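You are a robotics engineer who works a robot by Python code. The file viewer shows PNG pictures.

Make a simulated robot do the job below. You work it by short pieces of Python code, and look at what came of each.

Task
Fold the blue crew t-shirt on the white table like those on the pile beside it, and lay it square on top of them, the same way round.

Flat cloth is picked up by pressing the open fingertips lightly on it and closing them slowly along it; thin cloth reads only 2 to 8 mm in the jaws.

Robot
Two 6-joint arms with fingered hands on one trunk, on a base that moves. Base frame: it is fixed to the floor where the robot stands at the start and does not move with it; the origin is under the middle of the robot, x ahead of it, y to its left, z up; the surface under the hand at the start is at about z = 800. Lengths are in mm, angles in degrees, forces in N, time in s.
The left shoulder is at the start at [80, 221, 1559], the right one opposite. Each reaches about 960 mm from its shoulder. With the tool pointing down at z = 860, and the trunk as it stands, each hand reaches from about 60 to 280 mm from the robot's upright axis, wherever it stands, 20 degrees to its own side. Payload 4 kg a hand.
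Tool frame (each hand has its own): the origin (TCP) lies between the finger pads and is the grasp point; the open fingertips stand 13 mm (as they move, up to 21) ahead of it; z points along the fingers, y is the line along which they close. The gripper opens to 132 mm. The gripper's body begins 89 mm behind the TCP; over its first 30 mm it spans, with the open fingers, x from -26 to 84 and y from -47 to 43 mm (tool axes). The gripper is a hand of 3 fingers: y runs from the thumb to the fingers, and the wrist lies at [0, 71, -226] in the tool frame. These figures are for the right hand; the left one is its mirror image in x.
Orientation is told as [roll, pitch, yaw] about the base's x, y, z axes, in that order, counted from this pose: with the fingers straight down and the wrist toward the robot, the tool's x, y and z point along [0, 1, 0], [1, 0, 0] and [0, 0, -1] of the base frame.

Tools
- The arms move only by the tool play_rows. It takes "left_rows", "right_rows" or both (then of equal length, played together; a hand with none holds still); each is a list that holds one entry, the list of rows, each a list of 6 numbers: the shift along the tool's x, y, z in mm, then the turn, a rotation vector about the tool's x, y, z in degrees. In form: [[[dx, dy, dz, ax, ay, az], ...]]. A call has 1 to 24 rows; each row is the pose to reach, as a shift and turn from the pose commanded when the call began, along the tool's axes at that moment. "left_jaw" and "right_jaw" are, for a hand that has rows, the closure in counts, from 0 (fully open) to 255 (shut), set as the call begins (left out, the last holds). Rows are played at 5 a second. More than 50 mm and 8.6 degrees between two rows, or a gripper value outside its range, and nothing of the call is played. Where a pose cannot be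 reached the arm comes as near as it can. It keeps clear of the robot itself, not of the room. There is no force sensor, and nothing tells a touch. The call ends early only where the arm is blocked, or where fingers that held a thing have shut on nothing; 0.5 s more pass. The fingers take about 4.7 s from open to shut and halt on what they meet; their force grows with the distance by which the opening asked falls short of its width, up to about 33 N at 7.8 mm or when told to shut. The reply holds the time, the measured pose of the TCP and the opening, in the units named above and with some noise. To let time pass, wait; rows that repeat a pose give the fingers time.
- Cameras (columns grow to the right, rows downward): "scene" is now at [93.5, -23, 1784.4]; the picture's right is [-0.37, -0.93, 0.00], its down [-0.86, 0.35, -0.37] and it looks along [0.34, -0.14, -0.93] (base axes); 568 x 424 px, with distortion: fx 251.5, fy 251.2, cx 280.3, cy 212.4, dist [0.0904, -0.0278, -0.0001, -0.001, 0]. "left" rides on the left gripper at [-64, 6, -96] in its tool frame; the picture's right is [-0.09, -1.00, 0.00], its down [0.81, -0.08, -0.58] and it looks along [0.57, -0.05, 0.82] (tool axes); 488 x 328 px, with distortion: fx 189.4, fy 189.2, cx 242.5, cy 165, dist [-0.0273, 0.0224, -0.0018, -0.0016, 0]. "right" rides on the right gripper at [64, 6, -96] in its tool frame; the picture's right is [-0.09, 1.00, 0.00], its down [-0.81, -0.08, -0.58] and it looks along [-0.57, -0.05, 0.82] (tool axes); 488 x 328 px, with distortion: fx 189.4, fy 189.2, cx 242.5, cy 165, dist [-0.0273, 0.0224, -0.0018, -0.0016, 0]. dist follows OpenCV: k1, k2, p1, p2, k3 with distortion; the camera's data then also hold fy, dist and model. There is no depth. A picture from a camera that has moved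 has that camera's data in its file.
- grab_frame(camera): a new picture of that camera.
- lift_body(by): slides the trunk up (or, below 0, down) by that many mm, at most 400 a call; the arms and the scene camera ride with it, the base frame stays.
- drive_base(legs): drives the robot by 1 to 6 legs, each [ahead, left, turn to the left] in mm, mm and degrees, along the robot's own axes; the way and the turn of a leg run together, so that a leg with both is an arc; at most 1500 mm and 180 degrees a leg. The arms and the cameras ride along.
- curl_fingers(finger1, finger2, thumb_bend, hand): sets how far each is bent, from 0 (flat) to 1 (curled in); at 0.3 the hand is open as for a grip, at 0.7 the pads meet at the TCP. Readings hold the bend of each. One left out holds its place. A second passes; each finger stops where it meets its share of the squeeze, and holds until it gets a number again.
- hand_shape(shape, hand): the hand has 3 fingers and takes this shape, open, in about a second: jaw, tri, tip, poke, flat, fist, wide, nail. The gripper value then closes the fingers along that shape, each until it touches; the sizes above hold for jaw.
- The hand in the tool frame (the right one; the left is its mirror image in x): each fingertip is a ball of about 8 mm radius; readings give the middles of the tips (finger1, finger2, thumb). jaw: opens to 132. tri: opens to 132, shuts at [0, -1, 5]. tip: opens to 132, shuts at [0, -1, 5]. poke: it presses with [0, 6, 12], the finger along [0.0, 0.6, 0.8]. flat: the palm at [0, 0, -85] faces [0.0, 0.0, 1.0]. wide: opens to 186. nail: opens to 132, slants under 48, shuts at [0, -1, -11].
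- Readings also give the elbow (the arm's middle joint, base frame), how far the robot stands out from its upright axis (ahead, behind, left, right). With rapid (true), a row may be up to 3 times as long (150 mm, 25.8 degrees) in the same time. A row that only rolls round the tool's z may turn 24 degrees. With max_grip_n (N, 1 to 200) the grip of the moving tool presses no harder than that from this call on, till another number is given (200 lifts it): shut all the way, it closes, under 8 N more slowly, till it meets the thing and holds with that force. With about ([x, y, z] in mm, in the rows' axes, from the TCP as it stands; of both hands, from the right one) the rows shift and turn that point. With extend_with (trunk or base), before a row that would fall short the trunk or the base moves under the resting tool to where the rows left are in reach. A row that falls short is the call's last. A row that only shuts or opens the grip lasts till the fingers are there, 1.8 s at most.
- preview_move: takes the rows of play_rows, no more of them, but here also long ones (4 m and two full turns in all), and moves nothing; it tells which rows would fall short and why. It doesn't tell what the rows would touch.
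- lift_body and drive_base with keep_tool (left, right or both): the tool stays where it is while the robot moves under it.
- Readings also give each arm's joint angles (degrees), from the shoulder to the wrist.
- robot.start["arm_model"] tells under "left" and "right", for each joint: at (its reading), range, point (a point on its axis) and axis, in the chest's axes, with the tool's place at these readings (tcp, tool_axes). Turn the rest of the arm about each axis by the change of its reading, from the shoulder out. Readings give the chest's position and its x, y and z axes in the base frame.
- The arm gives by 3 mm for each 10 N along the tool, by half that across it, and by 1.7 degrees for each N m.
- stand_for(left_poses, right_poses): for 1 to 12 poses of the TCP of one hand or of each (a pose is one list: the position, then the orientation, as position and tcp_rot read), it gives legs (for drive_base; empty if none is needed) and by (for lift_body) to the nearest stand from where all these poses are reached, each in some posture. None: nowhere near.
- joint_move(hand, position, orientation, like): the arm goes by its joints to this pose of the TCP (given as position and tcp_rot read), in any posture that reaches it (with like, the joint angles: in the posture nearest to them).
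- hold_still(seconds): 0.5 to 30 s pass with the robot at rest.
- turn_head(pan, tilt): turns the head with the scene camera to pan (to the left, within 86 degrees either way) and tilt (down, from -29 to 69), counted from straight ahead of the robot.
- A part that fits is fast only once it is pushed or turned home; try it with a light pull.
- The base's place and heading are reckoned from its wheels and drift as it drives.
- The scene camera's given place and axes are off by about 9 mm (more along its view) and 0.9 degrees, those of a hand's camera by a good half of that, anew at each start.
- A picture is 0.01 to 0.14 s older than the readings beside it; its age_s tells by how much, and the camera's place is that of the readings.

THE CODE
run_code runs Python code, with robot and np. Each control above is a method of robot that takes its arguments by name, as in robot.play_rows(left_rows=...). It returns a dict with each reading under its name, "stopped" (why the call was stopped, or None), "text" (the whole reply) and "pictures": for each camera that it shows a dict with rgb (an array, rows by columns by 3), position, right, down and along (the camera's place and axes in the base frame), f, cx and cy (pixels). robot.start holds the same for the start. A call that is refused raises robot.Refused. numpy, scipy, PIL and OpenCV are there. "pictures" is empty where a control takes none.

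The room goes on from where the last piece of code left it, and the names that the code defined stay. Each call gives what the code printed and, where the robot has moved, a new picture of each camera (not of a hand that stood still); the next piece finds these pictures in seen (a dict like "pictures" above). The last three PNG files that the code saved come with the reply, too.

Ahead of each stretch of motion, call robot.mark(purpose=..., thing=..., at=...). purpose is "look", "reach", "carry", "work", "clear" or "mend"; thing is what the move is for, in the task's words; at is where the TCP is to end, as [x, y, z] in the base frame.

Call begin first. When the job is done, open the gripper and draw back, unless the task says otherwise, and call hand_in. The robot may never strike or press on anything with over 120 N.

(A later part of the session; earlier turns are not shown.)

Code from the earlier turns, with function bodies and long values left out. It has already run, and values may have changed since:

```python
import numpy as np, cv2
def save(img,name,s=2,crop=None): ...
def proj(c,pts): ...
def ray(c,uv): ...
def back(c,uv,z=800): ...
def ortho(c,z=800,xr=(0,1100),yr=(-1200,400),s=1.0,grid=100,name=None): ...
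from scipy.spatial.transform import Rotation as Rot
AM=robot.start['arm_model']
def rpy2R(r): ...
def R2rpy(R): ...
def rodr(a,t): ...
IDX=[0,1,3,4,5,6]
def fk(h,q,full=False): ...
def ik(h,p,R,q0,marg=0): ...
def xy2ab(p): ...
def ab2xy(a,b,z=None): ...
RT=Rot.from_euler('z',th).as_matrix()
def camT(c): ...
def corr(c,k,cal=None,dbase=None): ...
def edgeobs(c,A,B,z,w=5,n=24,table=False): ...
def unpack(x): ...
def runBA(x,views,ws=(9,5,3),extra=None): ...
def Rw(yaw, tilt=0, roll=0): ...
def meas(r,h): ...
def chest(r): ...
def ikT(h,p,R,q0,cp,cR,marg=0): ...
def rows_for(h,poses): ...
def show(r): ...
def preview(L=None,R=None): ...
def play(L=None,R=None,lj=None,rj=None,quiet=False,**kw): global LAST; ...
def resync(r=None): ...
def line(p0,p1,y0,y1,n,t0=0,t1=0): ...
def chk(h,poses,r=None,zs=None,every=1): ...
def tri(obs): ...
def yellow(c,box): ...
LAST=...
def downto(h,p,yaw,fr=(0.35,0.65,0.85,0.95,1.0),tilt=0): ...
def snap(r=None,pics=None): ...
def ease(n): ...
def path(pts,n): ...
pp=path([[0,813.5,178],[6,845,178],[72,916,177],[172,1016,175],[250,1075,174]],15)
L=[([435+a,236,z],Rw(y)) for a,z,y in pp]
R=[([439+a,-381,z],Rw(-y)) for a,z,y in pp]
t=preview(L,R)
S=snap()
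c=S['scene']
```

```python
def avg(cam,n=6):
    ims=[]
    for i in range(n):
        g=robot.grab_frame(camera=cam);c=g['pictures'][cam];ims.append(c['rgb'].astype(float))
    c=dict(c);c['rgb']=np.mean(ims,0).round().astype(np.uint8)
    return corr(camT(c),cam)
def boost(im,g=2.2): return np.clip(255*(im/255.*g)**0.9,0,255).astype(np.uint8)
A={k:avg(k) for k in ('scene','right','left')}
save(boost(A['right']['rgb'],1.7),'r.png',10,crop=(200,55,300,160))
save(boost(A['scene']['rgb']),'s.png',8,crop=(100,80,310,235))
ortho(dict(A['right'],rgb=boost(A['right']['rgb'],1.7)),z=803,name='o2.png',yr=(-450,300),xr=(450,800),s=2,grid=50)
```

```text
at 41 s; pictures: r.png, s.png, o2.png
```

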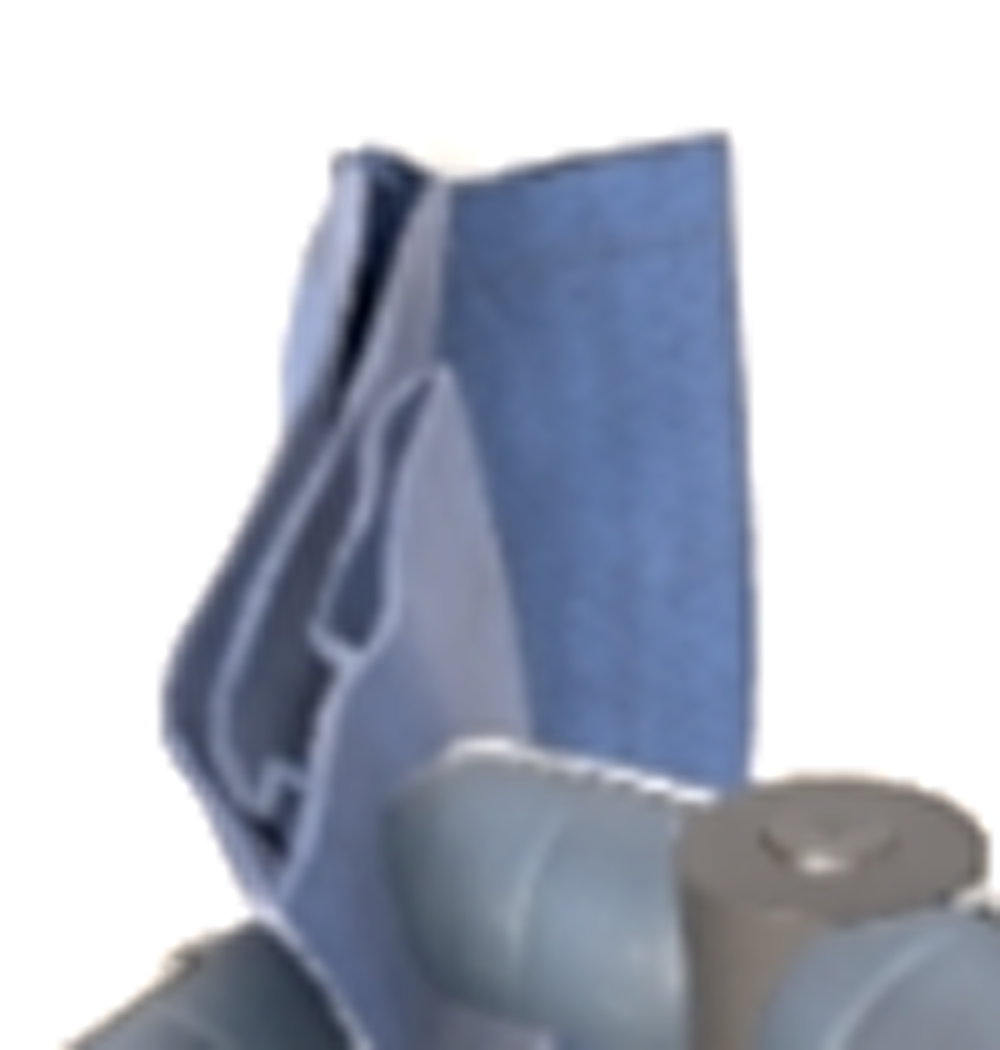

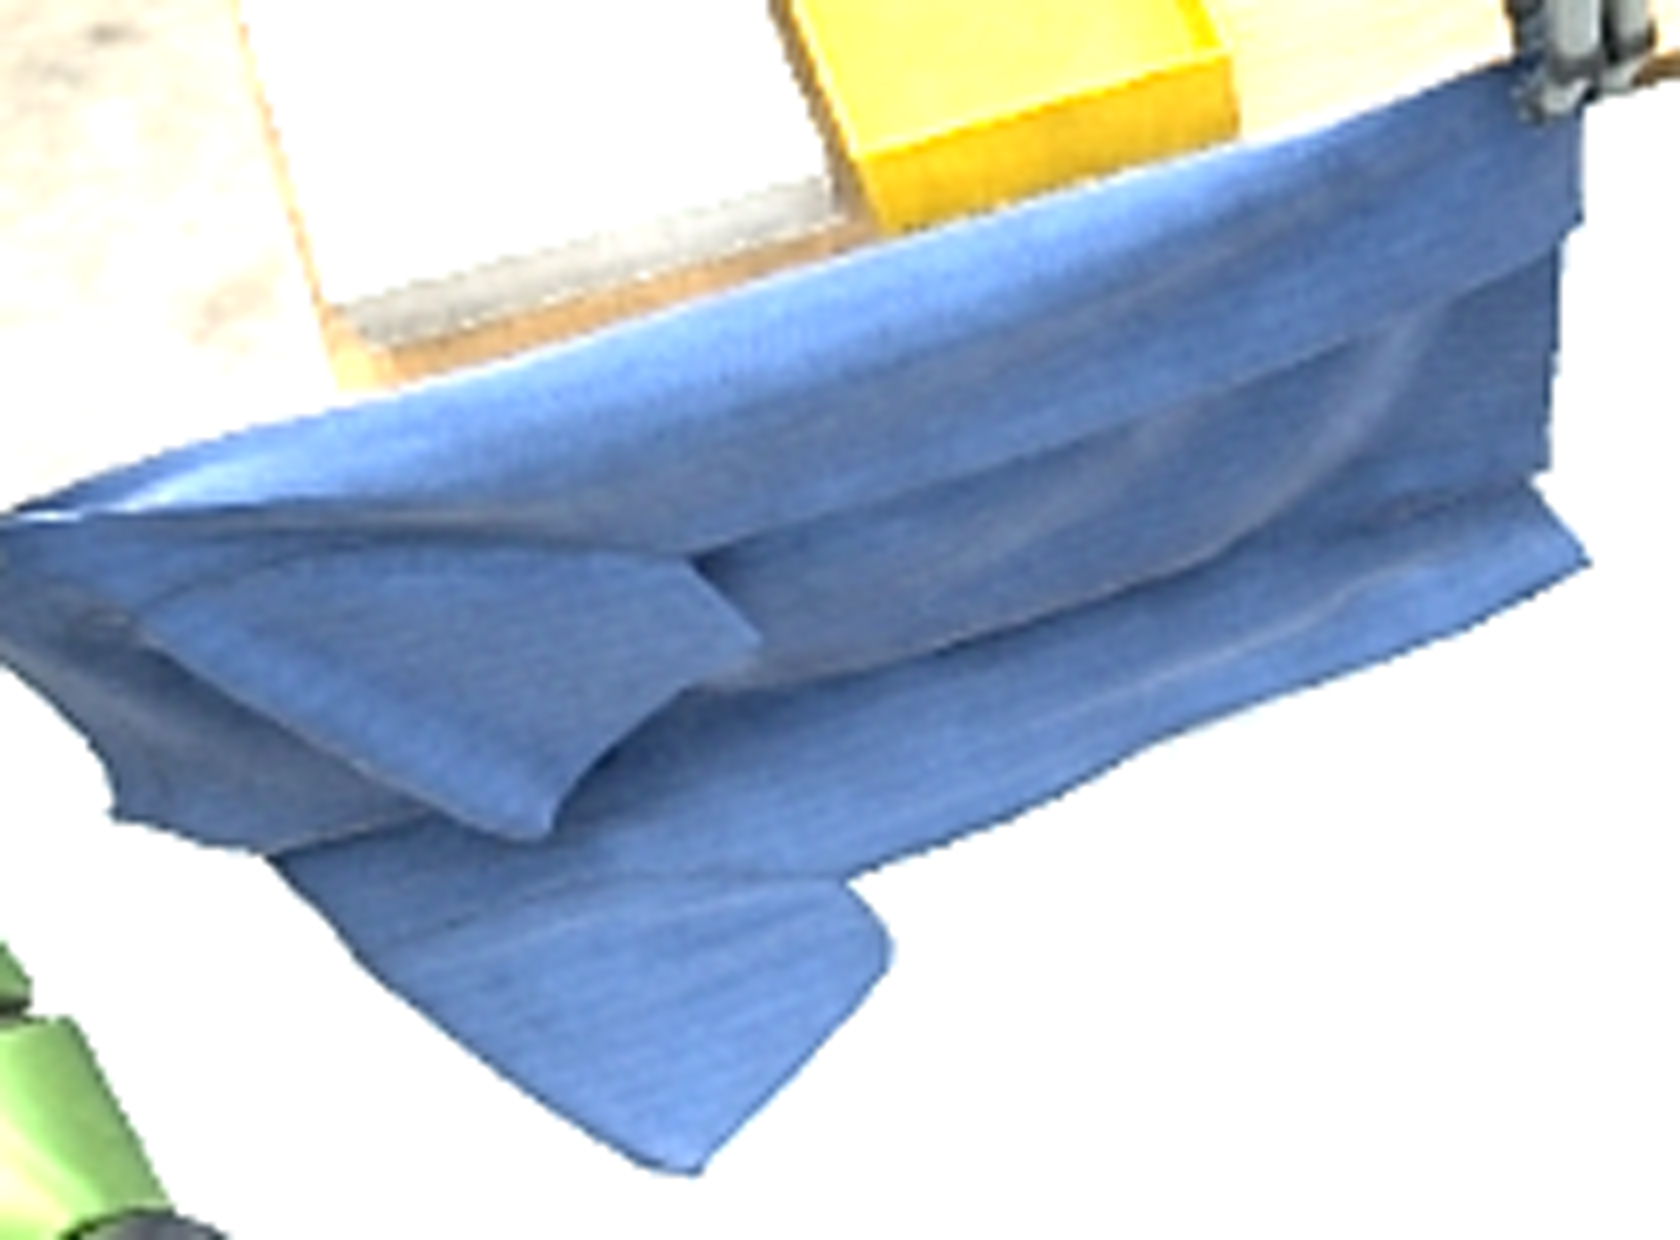

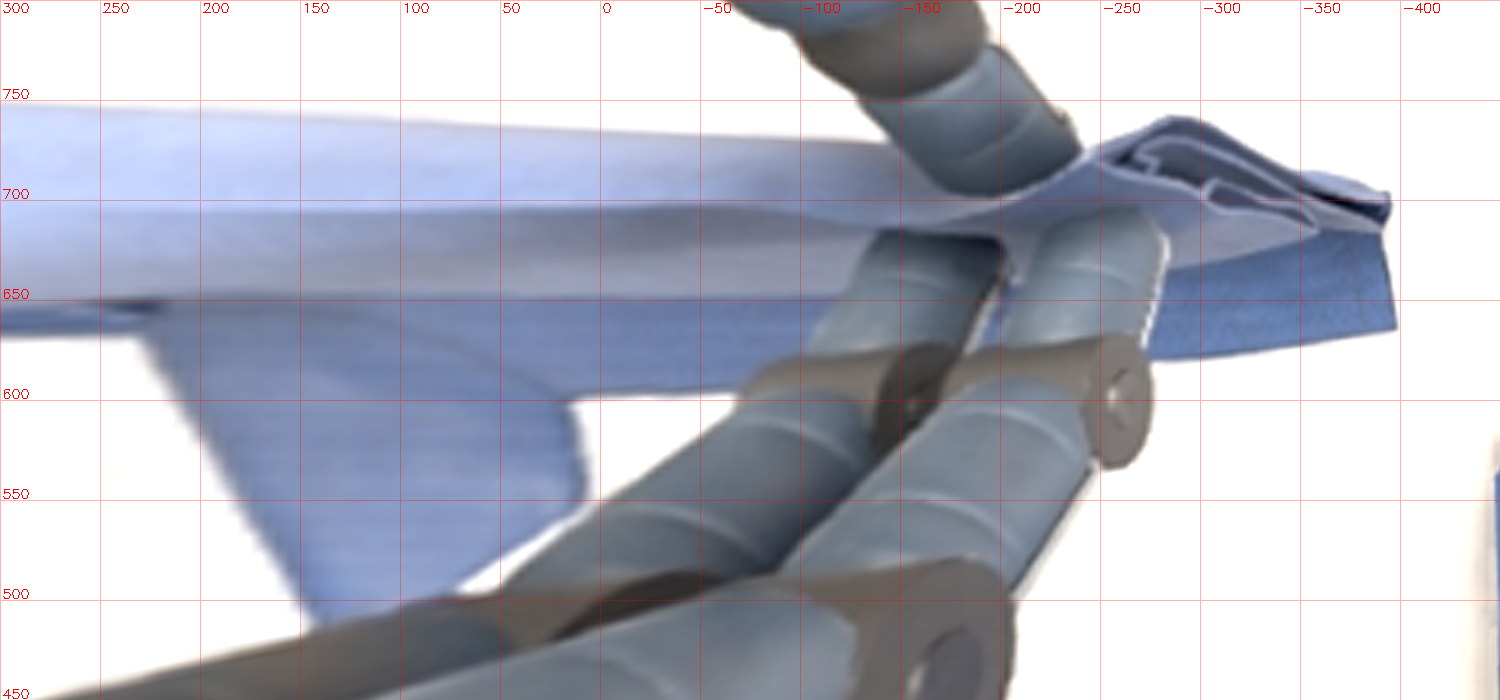

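```python
def prep(h):
    m=AM[h];p=np.array(m['point']);T=np.array(m['tool_axes']).T
    U,_,Vt=np.linalg.svd(T);T=U@Vt
    S_,E,W=p[1],p[3],p[5]
    return dict(S=S_,u=E-S_,f=W-E,wt=T.T@(W-np.array(m['tcp'])),T=T,at=np.array(m['at']),ax=np.array(m['axis']),rg=np.array(m['range']))
KP={h:prep(h) for h in AM}
def aik(h,p,R):
    k=KP[h];W=p+R@k['wt'];d=W-k['S'];sg=1 if h=='left' else -1
    yaw=np.arctan2(d[1],d[0]);rr=np.hypot(d[0],d[1]);D=np.hypot(rr,d[2])
    l1=np.hypot(k['u'][0],k['u'][2]);l2=np.hypot(k['f'][0],k['f'][2])
    if D>=l1+l2 or D<120:return None
    e0=np.arctan2(k['u'][2],k['u'][0]);f0=np.arctan2(k['f'][2],k['f'][0])
    bend=np.arccos((D*D-l1*l1-l2*l2)/(2*l1*l2))
    e1=np.arctan2(d[2],rr)-np.arctan2(l2*np.sin(bend),l1+l2*np.cos(bend));f1=e1+bend
    Ra=Rot.from_euler('z',yaw).as_matrix()@Rot.from_euler('y',-f1).as_matrix()   # x along forearm
    R0a=Rot.from_euler('y',-f0).as_matrix()
    # reference: hand frame with wrist straight
    Href=Rot.from_euler('y',np.radians(k['at'][5])).as_matrix()@R0a.T@k['T']
    M=Ra.T@R@Href.T
    a,b,c_=Rot.from_matrix(M).as_euler('XYX',degrees=True)
    q=np.array([sg*np.degrees(yaw),k['at'][1]+np.degrees(e1-e0),0,k['at'][3]+np.degrees(bend-(f0-e0)),-sg*a,-b,-sg*c_])
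    E=k['S']+l1*np.array([np.cos(e1)*np.cos(yaw),np.cos(e1)*np.sin(yaw),np.sin(e1)])
    return q,k['S'],E,W
def margin(h,q):
    rg=KP[h]['rg'].copy();rg[3,0]=22
    return np.minimum(q-rg[:,0],rg[:,1]-q)[IDX].min()
cp,cR=chest(LAST)
for h in AM:
    p,R=meas(LAST,h);print(aik(h,cR.T@(p-cp),cR.T@R)[0].round(1),LAST[h+'_joint angles'])
def segd(a,b,c,d):
    t=np.linspace(0,1,12)[:,None];return np.linalg.norm((a+(b-a)*t)[:,None]-(c+(d-c)*t)[None],axis=2).min()
def evalpair(st,PL,PR):
    a,b,hd,zs=st;Rb=Rot.from_euler('z',hd,degrees=True).as_matrix();o=np.array([a,b,zs]);res={};m=99
    for h,(p,R) in (('left',PL),('right',PR)):
        pc=Rb.T@(np.array(p,float)-o);Rc=Rb.T@R;s=aik(h,pc,Rc)
        if s is None:return -99,0,None
        q,S_,E,W=s;m=min(m,margin(h,q));palm=pc+Rc@[0,0,-140]
        res[h]=(q,[(S_,E,65),(E,W,48),(W,palm,45),(palm,pc,35)])
    cl=min(segd(s1[0],s1[1],s2[0],s2[1])-s1[2]-s2[2] for s1 in res['left'][1] for s2 in res['right'][1])
    return m,cl,[res[h][0][IDX].round().astype(int).tolist() for h in ('left','right')]
for ac in (560,520):
  for yr in (90,-90):
    out=[]
    for hd in (0,-15,-30,-45):
      for b in (-165,-65,35,135):
        for zs in (1380,1425,1470,1520):
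            m,cl,q=evalpair((2,b,hd,zs),([ac+112,-65,818],Rw(90)),([ac-112,-65,818],Rw(yr)))
            if m>4 and cl>25:out.append((hd,b,zs,round(m),round(cl),q))
    print('centre',ac,'right yaw',yr,len(out))
    for o in out[:14]:print('  ',o)
```

```text
[  9.2  30.9   0.   88.4  11.7 -67.8 165.2] [9.3, 30.3, 0.0, 89.8, 9.8, -80.8, 166.8]
[ 10.6  32.2   0.   86.1  12.8 -67.5 163.5] [10.7, 31.6, 0.0, 87.5, 10.5, -80.4, 165.4]
centre 560 right yaw 90 4
   (-15, 135, 1380, 5, 37, [[-16, 49, 27, 50, -54, 96], [-28, 9, 91, -46, -103, -84]])
   (-30, 35, 1520, 7, 41, [[10, 33, 31, 56, -55, 77], [-52, 34, 29, -43, -81, -52]])
   (-30, 135, 1425, 22, 26, [[0, 33, 48, 48, -58, 100], [-41, 19, 70, -45, -93, -77]])
   (-30, 135, 1470, 8, 48, [[0, 39, 30, 55, -50, 88], [-41, 21, 60, -45, -87, -71]])
centre 560 right yaw -90 33
   (0, -165, 1380, 26, 56, [[-5, 38, 48, 47, -79, 86], [-34, 10, 90, 40, -69, 118]])
   (0, -165, 1425, 11, 79, [[-5, 42, 33, 49, -72, 77], [-34, 10, 83, 42, -64, 113]])
   (0, -65, 1380, 18, 86, [[-14, 42, 40, 48, -70, 89], [-22, 3, 99, 43, -79, 110]])
   (-15, -165, 1380, 29, 30, [[13, 26, 68, 46, -86, 90], [-46, 19, 78, 42, -69, 113]])
   (-15, -165, 1425, 34, 50, [[13, 27, 59, 47, -81, 84], [-46, 20, 70, 44, -63, 107]])
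   (-15, -165, 1470, 24, 71, [[13, 30, 46, 49, -74, 77], [-46, 21, 59, 48, -57, 100]])
   (-15, -65, 1380, 37, 62, [[2, 28, 64, 46, -78, 96], [-36, 12, 88, 44, -78, 107]])
   (-15, -65, 1425, 32, 80, [[2, 30, 54, 48, -72, 90], [-36, 12, 80, 45, -73, 102]])
   (-15, -65, 1470, 18, 99, [[2, 33, 40, 51, -65, 81], [-36, 13, 71, 47, -67, 96]])
   (-15, 35, 1380, 27, 95, [[-7, 35, 53, 46, -68, 100], [-23, 8, 93, 46, -88, 99]])
   (-15, 35, 1425, 19, 110, [[-7, 37, 41, 50, -62, 92], [-23, 8, 85, 46, -82, 94]])
   (-15, 135, 1380, 5, 128, [[-16, 49, 27, 50, -54, 96], [-10, 8, 93, 47, -97, 90]])
   (-30, -165, 1425, 28, 26, [[32, 18, 72, 46, -87, 84], [-58, 30, 54, 47, -61, 100]])
   (-30, -165, 1470, 18, 46, [[32, 20, 62, 47, -81, 78], [-58, 33, 40, 52, -55, 91]])
centre 520 right yaw 90 5
   (-15, 135, 1380, 10, 30, [[-18, 37, 49, 45, -59, 106], [-30, 4, 98, -46, -105, -84]])
   (-15, 135, 1425, 12, 44, [[-18, 41, 34, 50, -52, 96], [-30, 3, 91, -45, -99, -79]])
   (-30, 135, 1425, 19, 27, [[-2, 26, 60, 45, -60, 106], [-42, 12, 80, -45, -96, -79]])
   (-30, 135, 1470, 25, 39, [[-2, 28, 48, 50, -54, 97], [-42, 14, 71, -45, -90, -73]])
   (-45, 135, 1520, 16, 38, [[16, 20, 52, 52, -53, 91], [-54, 29, 38, -47, -76, -63]])
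centre 520 right yaw -90 42
   (0, -165, 1380, 32, 42, [[-5, 29, 63, 47, -83, 90], [-37, 5, 97, 38, -69, 121]])
   (0, -165, 1425, 31, 61, [[-5, 30, 53, 48, -77, 84], [-37, 5, 89, 41, -63, 116]])
   (0, -165, 1470, 16, 84, [[-5, 34, 38, 50, -70, 76], [-37, 6, 81, 44, -57, 110]])
   (0, -65, 1380, 35, 74, [[-15, 32, 57, 46, -74, 96], [-24, -3, 105, 42, -78, 112]])
   (0, -65, 1425, 24, 92, [[-15, 35, 46, 49, -68, 88], [-24, -3, 98, 44, -72, 107]])
   (0, 35, 1380, 20, 106, [[-24, 41, 42, 47, -64, 97], [-9, -7, 110, 46, -89, 101]])
   (-15, -165, 1425, 32, 40, [[12, 19, 70, 47, -83, 87], [-49, 14, 78, 43, -63, 111]])
   (-15, -165, 1470, 37, 60, [[12, 21, 60, 48, -78, 81], [-49, 15, 69, 46, -57, 105]])
   (-15, -165, 1520, 23, 84, [[12, 25, 45, 50, -70, 72], [-49, 18, 56, 51, -51, 96]])
   (-15, -65, 1380, 35, 57, [[1, 21, 75, 46, -80, 100], [-37, 6, 95, 43, -78, 110]])
   (-15, -65, 1425, 40, 73, [[1, 22, 66, 47, -75, 94], [-37, 6, 88, 45, -72, 104]])
   (-15, -65, 1470, 34, 90, [[1, 24, 56, 49, -69, 87], [-37, 7, 79, 47, -67, 98]])
   (-15, -65, 1520, 16, 111, [[1, 29, 38, 54, -61, 76], [-37, 9, 68, 50, -61, 91]])
   (-15, 35, 1380, 27, 90, [[-9, 27, 66, 45, -70, 105], [-24, 2, 100, 46, -88, 101]])
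at 41 s; pictures: none, as the robot has not moved
```

```python
def aik(h,p,R):
    k=KP[h];W=p+R@k['wt'];d=W-k['S'];sg=1 if h=='left' else -1
    yaw=np.arctan2(d[1],d[0]);rr=np.hypot(d[0],d[1]);D=np.hypot(rr,d[2])
    l1=np.hypot(k['u'][0],k['u'][2]);l2=np.hypot(k['f'][0],k['f'][2])
    if D>=l1+l2 or D<120:return None
    e0=np.arctan2(k['u'][2],k['u'][0]);f0=np.arctan2(k['f'][2],k['f'][0]);fa0=-np.arctan2(abs(k['ax'][4][2]),abs(k['ax'][4][0]))
    bend=np.arccos((D*D-l1*l1-l2*l2)/(2*l1*l2))
    e1=np.arctan2(d[2],rr)-np.arctan2(l2*np.sin(bend),l1+l2*np.cos(bend));f1=e1+bend+fa0-f0
    Ra=Rot.from_euler('z',yaw).as_matrix()@Rot.from_euler('y',-f1).as_matrix()
    R0a=Rot.from_euler('y',-fa0).as_matrix()
    Href=Rot.from_euler('y',np.radians(k['at'][5])).as_matrix()@R0a.T@k['T']
    a,b,c_=Rot.from_matrix(Ra.T@R@Href.T).as_euler('XYX',degrees=True)
    q=np.array([sg*np.degrees(yaw),k['at'][1]+np.degrees(e1-e0),0,k['at'][3]+np.degrees(bend-(f0-e0)),-sg*a,-b,-sg*c_])
    E=k['S']+l1*np.array([np.cos(e1)*np.cos(yaw),np.cos(e1)*np.sin(yaw),np.sin(e1)])
    return q,k['S'],E,W
for h in AM:
    p,R=meas(LAST,h);print(aik(h,cR.T@(p-cp),cR.T@R)[0].round(1),LAST[h+'_joint angles'],LAST[h+'_elbow'],(RT@(cR@aik(h,cR.T@(p-cp),cR.T@R)[2]+cp)).round())
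print('at start',aik('right',np.array(AM['right']['tcp']),KP['right']['T'])[0].round(1))
```

```text
[  9.2  30.9   0.   88.4   9.8 -80.2 166.9] [9.3, 30.3, 0.0, 89.8, 9.8, -80.8, 166.8] [334.0, 117.0, 1164.0] [ 337.  117. 1166.]
[ 10.6  32.2   0.   86.1  10.6 -79.8 165.3] [10.7, 31.6, 0.0, 87.5, 10.5, -80.4, 165.4] [220.0, -390.0, 1169.0] [ 222. -391. 1171.]
at start [   0.    38.8    0.    37.2   -0.  -116.    -0. ]
at 41 s; pictures: none, as the robot has not moved
```

```python
PB=-586
def lay_ok(st,yl,yr,pts,tilts=(0,15,30,-15,45)):
    tot=99;log=[]
    for a,z,tl in pts:
        row=[]
        for h,b,y in (('left',PB+112,yl),('right',PB-112,yr)):
            Rb=Rot.from_euler('z',st[2],degrees=True).as_matrix();o=np.array([st[0],st[1],st[3]]);best=(-99,0,None)
            for t in tl:
                s=aik(h,Rb.T@(np.array([a,b,z])-o),Rb.T@Rw(y,t))
                if s is not None:
                    m=margin(h,s[0])
                    if m>best[0]+0 and best[0]<6:best=(m,t,s[0][IDX].round().astype(int).tolist())
            tot=min(tot,best[0]);row.append(best)
            if tot<-20:return tot,log
        log.append(row)
    return tot,log
ptsL=[(575,880,(0,10,20,30)),(235,1225,(0,15,-15,30,45,60)),(410,1050,(0,15,30,45,60))]
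for yl,yr in ((180,180),(180,0)):
    out=[]
    for hd in (0,15,30,45,60):
      for a in (-300,-250,-200,-150,-100,-50,0):
        for b in (-586,-686,-786,-886,-986):
          for zs in (1380,1430,1480,1530,1580):
            m,log=lay_ok((a,b,hd,zs),yl,yr,ptsL)
            if m>-5:out.append((round(m),(a,b,hd,zs),[(l[0][1],l[1][1]) for l in log],log[0][0][2],log[0][1][2],log[1][0][2],log[1][1][2]))
    out.sort(key=lambda o:-o[0]);print(yl,yr,len(out))
    for o in out[:14]:print('  ',o)
```

```text
180 180 83
   (9, (0, -886, 15, 1580), [(0, 10), (60, 45), (0, 0)], [5, 30, 36, 26, -31, 142], [-34, 29, 35, -58, -42, -94], [78, -31, 134, 100, -91, 103], [-90, 5, 112, -92, -106, -117])
   (9, (-50, -986, 30, 1430), [(20, 0), (30, 45), (0, 0)], [-2, 40, 40, 49, -33, 121], [-19, 34, 57, -32, -66, -124], [31, 18, 138, 56, -98, 160], [-73, 25, 112, -96, -102, -138])
   (8, (-100, -586, 0, 1580), [(10, 10), (60, 60), (0, 0)], [-12, 28, 38, -31, -19, -142], [-12, 28, 38, -31, -19, -142], [-75, -44, 139, -99, -74, -93], [-75, -44, 139, -99, -74, -93])
   (8, (-50, -986, 15, 1430), [(0, 10), (60, 30), (0, 0)], [12, 40, 46, 22, -52, 144], [-36, 44, 36, -47, -54, -109], [67, -3, 139, 91, -77, 136], [-77, 34, 108, -79, -107, -140])
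   (8, (0, -986, 30, 1430), [(0, 0), (60, 45), (0, 0)], [-3, 43, 40, 23, -49, 143], [-23, 27, 67, -33, -71, -123], [50, -2, 138, 90, -76, 136], [-79, 27, 110, -100, -106, -137])
   (7, (-50, -586, 0, 1580), [(0, 0), (60, 60), (0, 0)], [-13, 22, 49, -15, -33, -158], [-13, 22, 49, -15, -33, -158], [-100, -44, 139, -101, -99, -97], [-100, -44, 139, -101, -99, -97])
   (7, (-50, -786, 15, 1580), [(10, 0), (60, 30), (15, 0)], [-6, 29, 36, 25, -16, 150], [-19, 27, 42, -34, -39, -125], [49, -48, 140, 100, -64, 87], [-79, -7, 135, -76, -105, -126])
   (7, (0, -986, 15, 1430), [(0, 0), (60, 45), (0, 0)], [15, 30, 63, 22, -59, 145], [-37, 40, 45, -35, -63, -118], [77, -3, 140, 98, -84, 136], [-87, 30, 104, -95, -102, -134])
   (7, (0, -986, 15, 1480), [(0, 10), (45, 45), (0, 0)], [15, 31, 52, 24, -50, 140], [-40, 39, 36, -51, -54, -101], [73, -2, 140, 85, -92, 138], [-87, 26, 101, -93, -103, -127])
   (7, (-100, -986, 30, 1380), [(30, 0), (45, 30), (0, 0)], [-3, 43, 37, 65, -29, 108], [-16, 40, 53, -30, -67, -129], [29, 19, 137, 59, -83, 159], [-62, 36, 117, -82, -108, -151])
   (7, (-50, -986, 30, 1380), [(10, 0), (60, 45), (0, 0)], [-3, 44, 44, 29, -45, 141], [-19, 33, 66, -31, -73, -128], [41, 6, 140, 79, -71, 147], [-73, 31, 114, -97, -101, -145])
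   (7, (0, -886, 30, 1530), [(10, 0), (60, 60), (0, 0)], [-10, 32, 40, 34, -28, 136], [-16, 16, 68, -33, -58, -123], [45, -28, 140, 94, -72, 111], [-87, 3, 113, -112, -108, -122])
   (7, (0, -986, 30, 1480), [(10, 0), (30, 45), (0, 0)], [-1, 38, 37, 39, -36, 127], [-23, 28, 57, -35, -64, -117], [39, 8, 140, 62, -97, 150], [-79, 22, 107, -98, -108, -130])
   (7, (0, -986, 45, 1380), [(10, 0), (30, 45), (0, 15)], [-17, 49, 34, 33, -42, 136], [-8, 18, 90, -31, -82, -130], [17, 28, 135, 58, -102, 165], [-70, 28, 118, -109, -108, -149])
180 0 0
at 41 s; pictures: none, as the robot has not moved
```

```python
def stroke(s): return np.array([235+340*s,1225-345*s])
def feas(st,yl,yr,s,mm=5):
    a,z=stroke(s);Rb=Rot.from_euler('z',st[2],degrees=True).as_matrix();o=np.array([st[0],st[1],st[3]]);ts=[]
    tmax=50 if s<0.75 else (35 if s<0.95 else 15)
    for h,b,y in (('left',PB+112,yl),('right',PB-112,yr)):
        ok=None
        for t in (0,-10,15,25,35,50):
            if t>tmax:break
            r_=aik(h,Rb.T@(np.array([a,b,z])-o),Rb.T@RW[(y,t)])
            if r_ is not None and margin(h,r_[0])>mm:ok=t;break
        if ok is None:return None
        ts.append(ok)
    return ts
RW={(y,t):Rw(y,t) for y in (0,180) for t in (0,-10,15,25,35,50)}
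ss=np.linspace(0,1,6)
for yl,yr in ((180,0),(180,180)):
  print('=====',yl,yr)
  for hd in (0,20,40):
    for b in {0:(-586,-700),20:(-750,-850),40:(-900,-1000)}[hd]:
      for a in (-300,-200,-100,0):
        o=[]
        for zs in (1580,1500,1420):
            f=[feas((a,b,hd,zs),yl,yr,s) for s in ss]
            o.append(' '.join('  -  ' if v is None else '%2d/%2d'%tuple(v) for v in f))
        print(hd,b,'%4d'%a,' | '.join(o))
```

```text
===== 180 0
0 -586 -300   -     -   15/50  0/35   -     -   |   -     -   25/50 15/25   -     -   |   -     -     -   25/50  0/35   -  
0 -586 -200   -     -    0/50  0/25  0/35   -   |   -     -     -   15/50  0/25   -   |   -     -     -     -   15/35   -  
0 -586 -100   -     -    0/50  0/35  0/15   -   |   -     -     -    0/50  0/35   -   |   -     -     -     -     -     -  
0 -586    0   -     -    0/50  0/35  0/25  0/15 |   -     -     -    0/50  0/35   -   |   -     -     -     -     -     -  
0 -700 -300   -     -   50/35   -     -     -   |   -     -     -   50/35   -     -   |   -     -     -     -     -     -  
0 -700 -200   -     -   50/50   -     -     -   |   -     -     -   50/50   -     -   |   -     -     -     -     -     -  
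0 -700 -100   -     -   50/50   -   35/15   -   |   -     -     -   50/50   -     -   |   -     -     -     -     -     -  
0 -700    0   -     -     -     -   35/15   -   |   -     -     -   50/50   -     -   |   -     -     -     -     -     -  
20 -750 -300   -     -   35/50 25/25   -     -   |   -     -     -   35/35   -     -   |   -     -     -   50/50 35/25   -  
20 -750 -200   -     -   35/50 35/35   -     -   |   -     -     -   50/50 25/15   -   |   -     -     -     -     -     -  
20 -750 -100   -     -   35/50 35/35 25/ 0   -   |   -     -     -   35/50 35/35   -   |   -     -     -     -     -     -  
20 -750    0   -     -   25/50 25/35 25/25 15/15 |   -     -     -   35/50 25/35   -   |   -     -     -     -     -     -  
20 -850 -300   -    0/50  0/35 35/35   -     -   |   -     -    0/50 15/25   -     -   |   -     -     -    0/50   -     -  
20 -850 -200   -     -    0/50  0/15   -     -   |   -     -     -    0/50 15/25   -   |   -     -     -     -    0/35   -  
20 -850 -100   -     -    0/50  0/35  0/15   -   |   -     -     -    0/50  0/25   -   |   -     -     -     -     -    0/15
20 -850    0   -     -    0/50  0/35  0/15   -   |   -     -     -    0/50  0/35  0/15 |   -     -     -     -     -     -  
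40 -900 -300   -     -   25/50   -     -     -   |   -     -     -     -     -     -   |   -     -     -   50/50   -     -  
40 -900 -200   -     -    0/50 35/25   -     -   |   -     -     -   15/50   -     -   |   -     -     -     -     -     -  
40 -900 -100   -     -    0/50  0/35   -     -   |   -     -     -    0/50 15/35   -   |   -     -     -     -     -     -  
40 -900    0   -     -    0/50  0/35  0/15   -   |   -     -     -    0/50  0/35 15/15 |   -     -     -     -     -     -  
40 -1000 -300   -   15/50   -     -     -     -   |   -     -   25/50   -     -     -   |   -     -     -     -     -     -  
40 -1000 -200   -     -    0/35   -     -     -   |   -     -     -   25/35   -     -   |   -     -     -   15/50   -     -  
40 -1000 -100   -     -    0/50 15/25   -     -   |   -     -     -    0/50   -     -   |   -     -     -     -     -     -  
40 -1000    0   -     -    0/50  0/25 15/ 0   -   |   -     -     -    0/50  0/25   -   |   -     -     -     -     -     -  
===== 180 180
0 -586 -300 25/25 15/15 15/15  0/ 0   -     -   | 35/35 25/25 25/25 15/15 15/15   -   |   -   50/50 35/35 25/25  0/ 0   -  
0 -586 -200  0/ 0  0/ 0  0/ 0  0/ 0  0/ 0   -   |   -   15/15 15/15 15/15  0/ 0   -   |   -     -   25/25 25/25 15/15  0/ 0
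0 -586 -100   -    0/ 0  0/ 0  0/ 0  0/ 0 15/15 |   -     -    0/ 0  0/ 0  0/ 0  0/ 0 |   -     -   15/15 15/15 15/15  0/ 0
0 -586    0   -   50/50  0/ 0  0/ 0  0/ 0  0/ 0 |   -     -    0/ 0  0/ 0  0/ 0  0/ 0 |   -     -     -    0/ 0  0/ 0  0/ 0
0 -700 -300   -     -   50/ 0   -     -     -   |   -     -     -   50/ 0   -     -   |   -     -     -     -     -     -  
0 -700 -200   -     -   50/ 0   -   35/15   -   |   -     -     -   50/ 0   -     -   |   -     -     -     -     -     -  
0 -700 -100   -   50/ 0 50/ 0   -   35/ 0   -   |   -     -     -   50/ 0   -     -   |   -     -     -     -     -     -  
0 -700    0   -     -     -     -   35/ 0   -   |   -     -   50/ 0 50/ 0   -     -   |   -     -     -   50/ 0   -     -  
20 -750 -300 50/ 0 50/ 0 35/ 0 25/ 0   -     -   |   -     -   50/ 0 35/ 0   -     -   |   -     -     -   50/ 0 35/ 0   -  
20 -750 -200 50/ 0 50/ 0 35/ 0 35/ 0   -     -   |   -   50/ 0 50/ 0 50/ 0 25/ 0   -   |   -     -     -   50/ 0   -     -  
20 -750 -100   -   35/ 0 35/ 0 35/ 0 25/ 0   -   |   -   50/35 50/ 0 35/ 0 35/ 0   -   |   -     -   50/ 0 50/ 0   -     -  
20 -750    0   -   35/ 0 25/ 0 25/ 0 25/ 0 15/ 0 |   -     -   35/ 0 35/ 0 25/ 0   -   |   -     -     -   50/ 0 35/ 0   -  
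20 -850 -300 15/ 0  0/ 0  0/ 0 35/ 0   -     -   | 25/15 15/ 0  0/ 0 15/ 0   -     -   | 50/15 35/ 0 15/ 0  0/ 0   -     -  
20 -850 -200  0/ 0  0/ 0  0/ 0  0/ 0   -     -   | 25/15 15/ 0  0/ 0  0/ 0 15/ 0   -   |   -   35/15 15/ 0  0/ 0  0/ 0   -  
20 -850 -100  0/15  0/ 0  0/ 0  0/ 0  0/ 0   -   |   -    0/15  0/ 0  0/ 0  0/ 0 15/ 0 |   -     -    0/ 0  0/ 0  0/ 0  0/ 0
20 -850    0   -    0/ 0  0/ 0  0/ 0  0/ 0  0/ 0 |   -     -    0/ 0  0/ 0  0/ 0  0/ 0 |   -     -    0/15  0/ 0  0/ 0  0/ 0
40 -900 -300  0/ 0  0/ 0 25/ 0   -     -     -   |  0/15  0/ 0 15/ 0   -     -     -   |  0/25  0/15 15/ 0 50/ 0   -     -  
40 -900 -200  0/15  0/ 0  0/ 0 35/ 0   -     -   |  0/25  0/ 0  0/ 0 15/ 0   -     -   | 25/25  0/15  0/ 0  0/ 0   -     -  
40 -900 -100  0/25  0/ 0  0/ 0  0/ 0   -     -   | 15/35  0/15  0/ 0  0/ 0 15/ 0   -   | 35/35  0/25  0/15  0/ 0  0/ 0   -  
40 -900    0   -    0/25  0/ 0  0/ 0  0/ 0   -   |   -    0/50  0/ 0  0/ 0  0/ 0 15/ 0 |   -   15/50  0/25  0/ 0  0/ 0  0/ 0
40 -1000 -300  0/ 0 15/ 0   -     -     -     -   |  0/15  0/ 0 25/ 0   -     -     -   |  0/15  0/ 0 15/ 0   -     -     -  
40 -1000 -200  0/15  0/ 0  0/ 0   -     -     -   |  0/15  0/ 0  0/ 0 25/ 0   -     -   |  0/25  0/15  0/ 0 15/ 0   -     -  
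40 -1000 -100  0/25  0/ 0  0/ 0 15/ 0   -     -   |  0/35  0/15  0/ 0  0/ 0   -     -   | 15/35  0/25  0/ 0  0/ 0 15/ 0   -  
40 -1000    0   -    0/15  0/ 0  0/ 0 15/ 0   -   | 15/50  0/35  0/ 0  0/ 0  0/ 0   -   | 25/50 15/35  0/15  0/ 0  0/ 0 15/ 0
at 41 s; pictures: none, as the robot has not moved
```

```python
for ac in (570,540,510):
    out=[]
    for hd in (0,-10,-20,-30,-40):
      for b in (-65,-15,35,85,135):
        for zs in (1380,1410,1440,1470,1500):
          for yl,yr in ((85,90),):
            m,cl,q=evalpair((2,b,hd,zs),([ac+112,-65,818],Rw(yl)),([ac-112,-65,818],Rw(yr)))
            if m>3 and cl>0:out.append((round(cl),hd,b,zs,round(m),q))
    out.sort(key=lambda o:-o[0]);print('centre',ac,len(out))
    for o in out[:16]:print('  ',o)
```

```text
centre 570 25
   (54, -40, 135, 1500, 7, [[13, 36, 29, 45, -57, 90], [-49, 36, 29, -41, -77, -67]])
   (39, -30, 135, 1440, 13, [[1, 39, 35, 41, -63, 98], [-41, 21, 64, -39, -94, -79]])
   (36, -30, 35, 1500, 10, [[10, 34, 32, 44, -63, 85], [-52, 33, 35, -37, -86, -60]])
   (34, -30, 85, 1470, 14, [[5, 36, 36, 43, -63, 93], [-47, 25, 53, -38, -92, -70]])
   (33, -20, 135, 1380, 10, [[-10, 46, 33, 40, -66, 102], [-33, 14, 85, -41, -105, -86]])
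   (33, -40, 135, 1470, 21, [[13, 31, 43, 41, -64, 97], [-49, 31, 43, -40, -84, -73]])
   (26, -30, 135, 1410, 17, [[1, 36, 46, 39, -68, 104], [-41, 21, 71, -40, -98, -82]])
   (24, -20, 85, 1410, 11, [[-6, 41, 37, 41, -68, 98], [-38, 16, 77, -39, -104, -78]])
   (22, -40, 135, 1440, 26, [[13, 29, 53, 39, -69, 102], [-49, 29, 53, -39, -89, -78]])
   (20, -20, -15, 1470, 12, [[3, 36, 34, 43, -68, 86], [-49, 26, 52, -35, -98, -60]])
   (20, -30, 135, 1380, 13, [[1, 34, 53, 38, -73, 108], [-41, 20, 76, -40, -102, -86]])
   (18, -20, 35, 1440, 13, [[-1, 38, 38, 42, -68, 93], [-44, 20, 66, -37, -102, -69]])
   (18, -30, 85, 1440, 19, [[5, 32, 47, 40, -69, 98], [-47, 24, 61, -38, -96, -74]])
   (15, -40, 85, 1470, 16, [[18, 26, 52, 41, -70, 96], [-54, 34, 38, -39, -85, -68]])
   (15, -40, 135, 1410, 21, [[13, 28, 60, 38, -74, 106], [-49, 27, 60, -40, -94, -81]])
   (14, -30, 35, 1470, 22, [[10, 30, 45, 42, -70, 92], [-52, 29, 47, -37, -93, -65]])
centre 540 38
   (48, -20, 85, 1470, 5, [[-7, 40, 27, 44, -59, 91], [-40, 13, 72, -38, -98, -71]])
   (46, -30, 135, 1470, 16, [[-1, 34, 38, 42, -60, 98], [-42, 17, 66, -39, -92, -76]])
   (43, -40, 135, 1500, 22, [[11, 28, 44, 42, -61, 96], [-50, 27, 45, -40, -83, -71]])
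   (42, -30, 85, 1500, 15, [[4, 31, 37, 43, -61, 92], [-48, 21, 54, -38, -90, -67]])
   (38, -20, 135, 1410, 12, [[-11, 40, 39, 40, -65, 103], [-33, 9, 86, -40, -103, -83]])
   (37, -10, 85, 1410, 4, [[-18, 46, 26, 42, -63, 96], [-31, 6, 91, -39, -109, -78]])
   (34, -10, -15, 1470, 4, [[-9, 41, 26, 44, -64, 85], [-43, 14, 70, -34, -105, -60]])
   (33, -30, 135, 1440, 19, [[-1, 31, 48, 39, -66, 103], [-42, 16, 72, -39, -96, -80]])
   (31, -10, 35, 1440, 7, [[-13, 42, 29, 43, -64, 91], [-37, 9, 82, -37, -108, -69]])
   (30, -40, 135, 1470, 27, [[11, 25, 54, 40, -66, 101], [-50, 24, 55, -39, -88, -76]])
   (29, -20, 85, 1440, 13, [[-7, 35, 41, 41, -66, 99], [-40, 12, 78, -38, -102, -75]])
   (29, -20, 135, 1380, 8, [[-11, 38, 48, 38, -70, 108], [-33, 10, 91, -41, -107, -87]])
   (27, -20, -15, 1500, 15, [[2, 32, 37, 43, -66, 85], [-50, 23, 52, -34, -97, -57]])
   (26, -30, 85, 1470, 20, [[4, 28, 49, 41, -67, 98], [-48, 19, 62, -38, -95, -71]])
   (26, -30, 135, 1410, 15, [[-1, 30, 56, 38, -71, 108], [-42, 16, 78, -40, -100, -83]])
   (24, -20, 35, 1470, 15, [[-3, 33, 41, 42, -66, 93], [-45, 16, 67, -36, -100, -66]])
centre 510 45
   (60, -20, 135, 1470, 6, [[-13, 40, 28, 44, -55, 96], [-34, 6, 81, -39, -97, -77]])
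   (56, -20, 85, 1500, 7, [[-9, 36, 29, 45, -57, 91], [-41, 9, 71, -37, -96, -68]])
   (55, -30, 135, 1500, 17, [[-2, 31, 39, 43, -57, 97], [-43, 13, 66, -39, -90, -74]])
   (50, -10, 135, 1410, 5, [[-23, 46, 27, 41, -59, 101], [-26, -1, 99, -40, -106, -83]])
   (44, -20, 135, 1440, 14, [[-13, 35, 42, 40, -62, 104], [-34, 5, 87, -39, -101, -80]])
   (42, -30, 135, 1470, 21, [[-2, 27, 50, 40, -63, 103], [-43, 12, 73, -39, -94, -77]])
   (40, -10, 85, 1440, 9, [[-19, 40, 33, 42, -62, 97], [-33, 1, 91, -38, -106, -74]])
   (40, -40, 135, 1500, 29, [[10, 21, 54, 41, -63, 100], [-50, 20, 56, -39, -86, -73]])
   (38, -10, -15, 1500, 8, [[-10, 36, 30, 45, -63, 84], [-45, 11, 69, -33, -103, -56]])
   (38, -10, 135, 1380, 5, [[-23, 42, 40, 38, -66, 107], [-26, -1, 104, -41, -110, -86]])
   (36, -10, 35, 1470, 9, [[-14, 37, 34, 43, -63, 92], [-39, 5, 81, -36, -106, -65]])
   (36, -20, 85, 1470, 15, [[-9, 31, 44, 41, -63, 98], [-41, 8, 78, -38, -100, -71]])
   (36, -20, 135, 1410, 11, [[-13, 33, 51, 38, -68, 108], [-34, 5, 92, -40, -104, -83]])
   (35, -30, 85, 1500, 22, [[3, 24, 49, 42, -63, 97], [-49, 16, 62, -38, -93, -68]])
   (34, -30, 135, 1440, 17, [[-2, 26, 58, 38, -68, 107], [-43, 11, 79, -39, -98, -80]])
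   (33, -20, 35, 1500, 17, [[-4, 29, 42, 43, -64, 92], [-47, 13, 67, -35, -98, -62]])
at 41 s; pictures: none, as the robot has not moved
```

```python
pp=path([[0,1075,174,0],[22,1066,174,0],[70,1015,175,2],[140,932,176,7],[200,862,177,12],[233,823,178,14]],19)
L=[([685-a,236,z],Rw(y,t)) for a,z,y,t in pp];R=[([689-a*219/233,-381,z],Rw(-y,t)) for a,z,y,t in pp]
t=preview(L,R)
if 'every row is in reach' in t:
    robot.mark(purpose="work",thing="blue crew t-shirt",at=ab2xy(470,-381,823).round().tolist())
    r=play(L,R)
```

```text
every row is in reach
left fingertips at the last pose, as now bent (base frame): [[497.0, 136.0, 815.0], [489.0, 113.0, 817.0], [510.0, 120.0, 822.0]]
right fingertips at the last pose, as now bent (base frame): [[362.0, -491.0, 816.0], [367.0, -468.0, 816.0], [380.0, -482.0, 821.0]]
left [453.2 235.2 821.5] [ -0.6  14.1 178.1] err [ 1.2 -0.8 -1.5] w 2.6 tips [[-12.5, 3.0, 5.4], [12.2, 3.4, 3.8], [0.6, -15.1, 3.8]] q [18.0, -17.0, 0.0, 100.7, 28.4, -34.5, 143.6]
right [ 470.4 -381.7  822.3] [   0.8   13.8 -177.7] err [ 0.4 -0.7 -0.7] w 0.0 tips [[11.5, 7.4, 5.5], [-12.1, 5.8, 4.8], [0.2, -8.8, 3.8]] q [20.0, -13.7, 0.0, 98.3, 29.8, -36.5, 141.2]
t 46.5 stopped None chest [ 6.0000e-01 -6.5200e+01  1.4685e+03]
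at 46 s; pictures: scene, right, left
```

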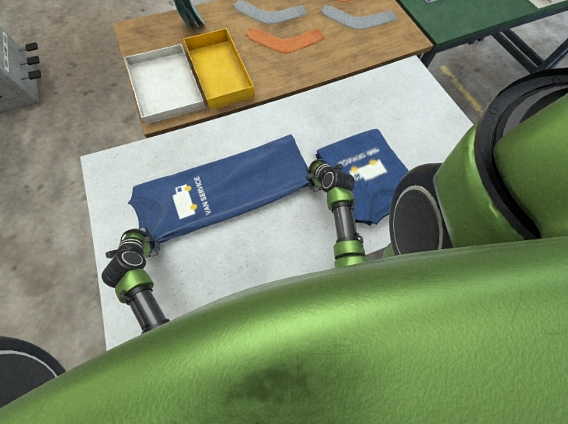

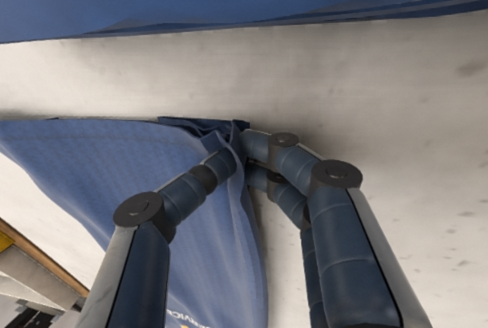

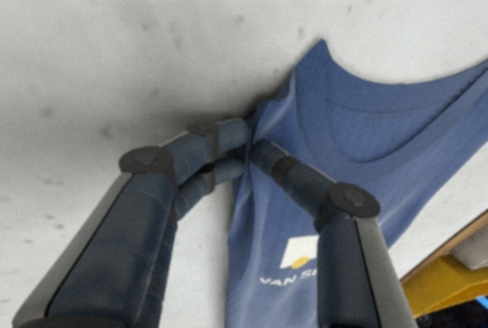

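```python
S=snap()
save(np.vstack([S['left']['rgb'],S['right']['rgb']]),'r.png',2.5)
ortho(dict(S['scene'],rgb=boost(S['scene']['rgb'],1.5)),z=808,name='o1.png',yr=(-500,400),xr=(300,850),s=1.7,grid=50)
```

```text
at 46 s; pictures: r.png, o1.png
```

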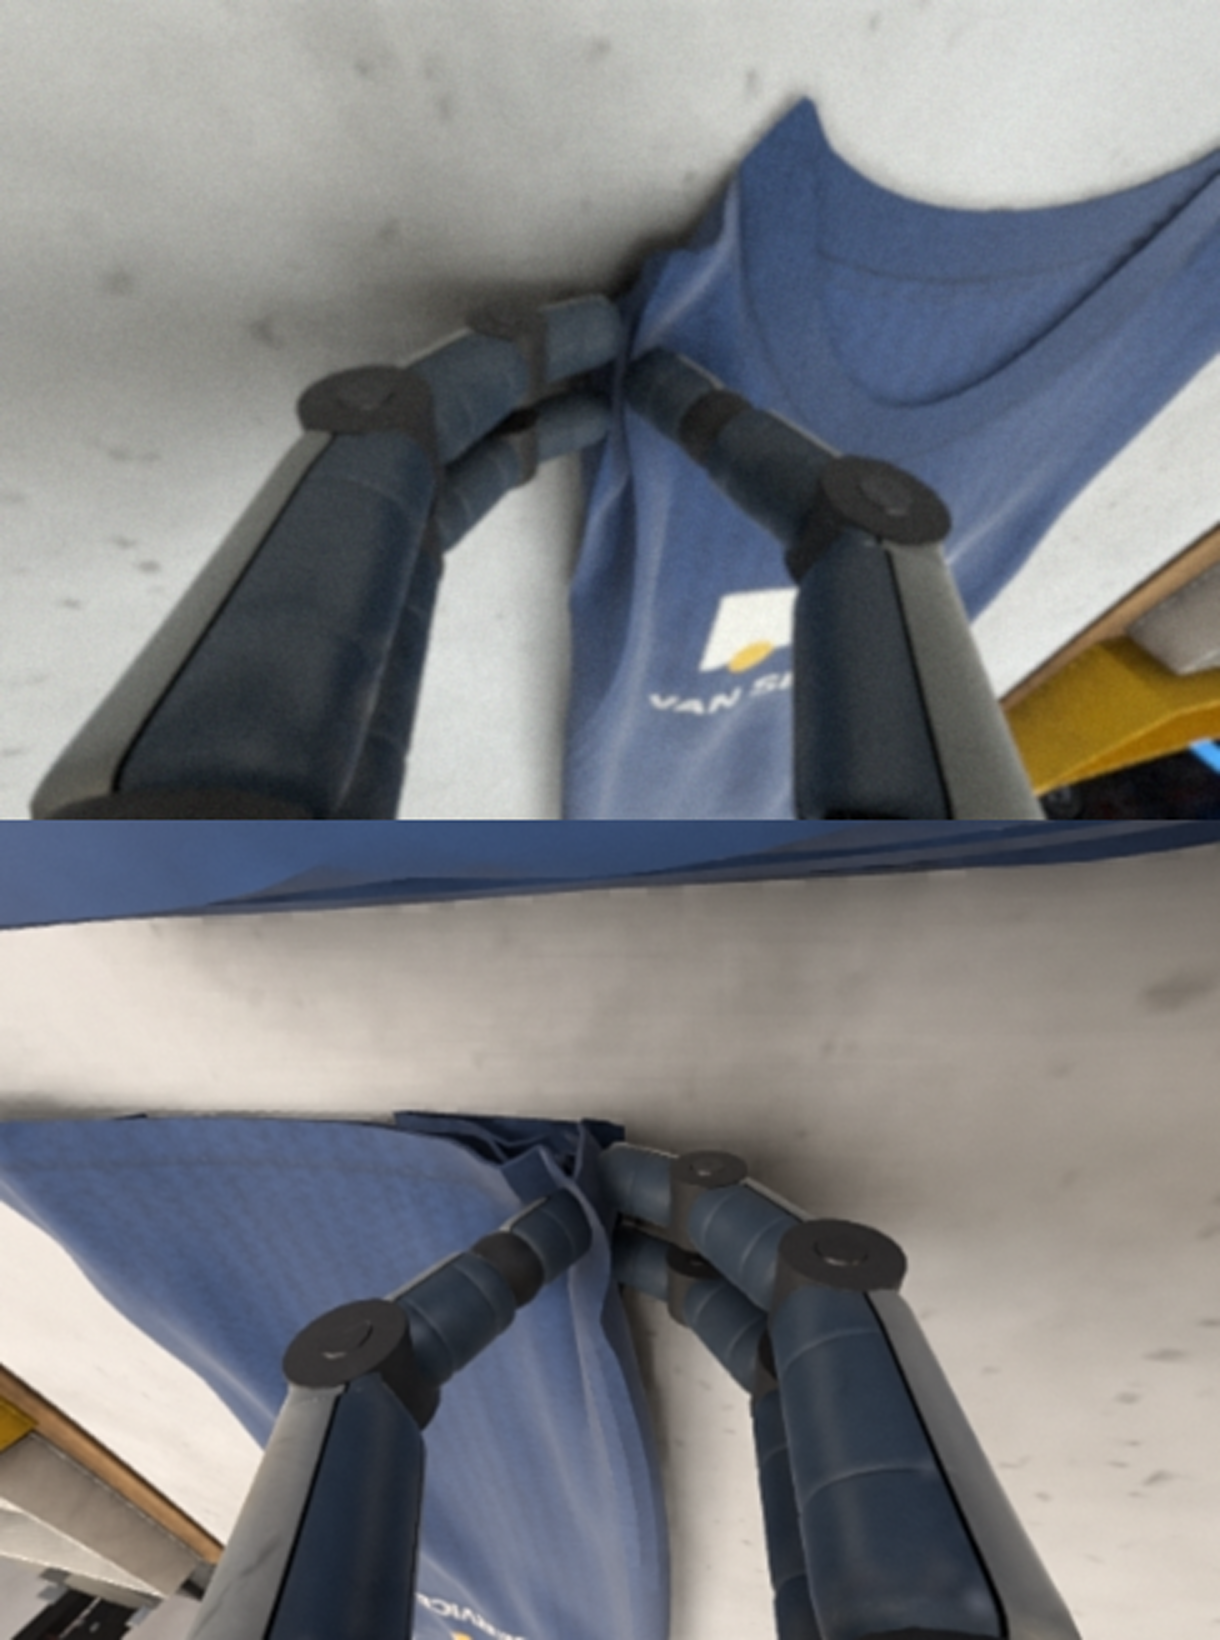

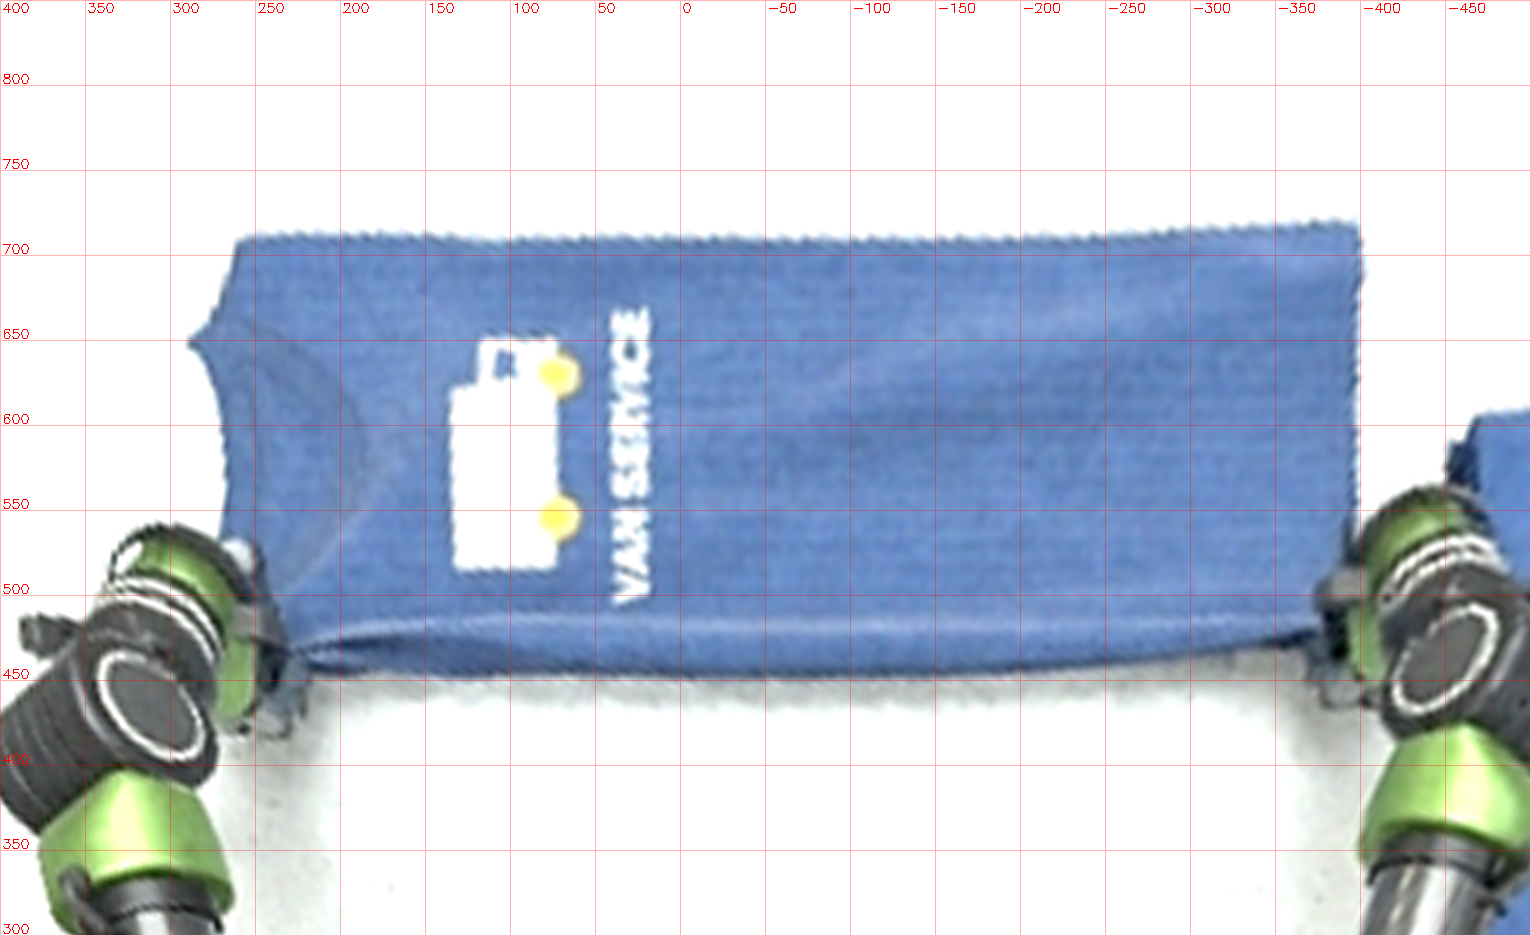

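```python
L=[([452-15*s,236,823],Rw(178,14)) for s in (.3,.7,1)];R=[([470-21*s,-381,823],Rw(-178,14)) for s in (.3,.7,1)]
robot.mark(purpose="work",thing="blue crew t-shirt",at=ab2xy(449,-381,823).round().tolist())
r=play(L,R,quiet=True)
pp=[[25*s,823+3*s,14-9*s] for s in np.arange(1,9)/8]+[[34,828,4],[43,836,2],[48,856,0],[48,885,0],[44,915,0],[40,935,0]]
L=[([437-a,236+max(0,z-856)*.3,z],Rw(178-max(0,z-856)*.25,t)) for a,z,t in pp];R=[([449-a,-381,z],Rw(-178+max(0,z-856)*.25,t)) for a,z,t in pp]
t=preview(L,R)
if 'every row is in reach' in t:
    robot.mark(purpose="clear",thing="blue crew t-shirt",at=ab2xy(409,-381,935).round().tolist())
    r=play(L,R,lj=150,rj=150)
```

```text
every row is in reach
left fingertips at the last pose, as now bent (base frame): [[451.0, 171.0, 928.0], [437.0, 151.0, 929.0], [459.0, 151.0, 930.0]]
right fingertips at the last pose, as now bent (base frame): [[305.0, -479.0, 929.0], [303.0, -455.0, 929.0], [319.0, -465.0, 930.0]]
left [397.5 258.6 934.1] [ -0.4   0.3 158.3] err [ 0.5 -1.1 -0.9] w 54.7 tips [[-12.5, 34.7, 5.5], [11.8, 34.3, 5.5], [1.4, -35.5, 4.3]] q [27.0, -14.6, 0.0, 121.5, 29.4, -79.1, 132.7]
right [ 409.  -381.4  934.6] [ 4.000e-01 -1.000e-01 -1.581e+02] err [ 0.  -0.4 -0.4] w 55.0 tips [[11.7, 35.0, 4.7], [-11.8, 36.0, 6.7], [-0.1, -37.1, 4.5]] q [24.6, -13.2, 0.0, 120.6, 28.1, -78.6, 135.0]
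t 51.1 stopped None chest [ 7.0000e-01 -6.5100e+01  1.4684e+03]
at 51 s; pictures: scene, right, left
```

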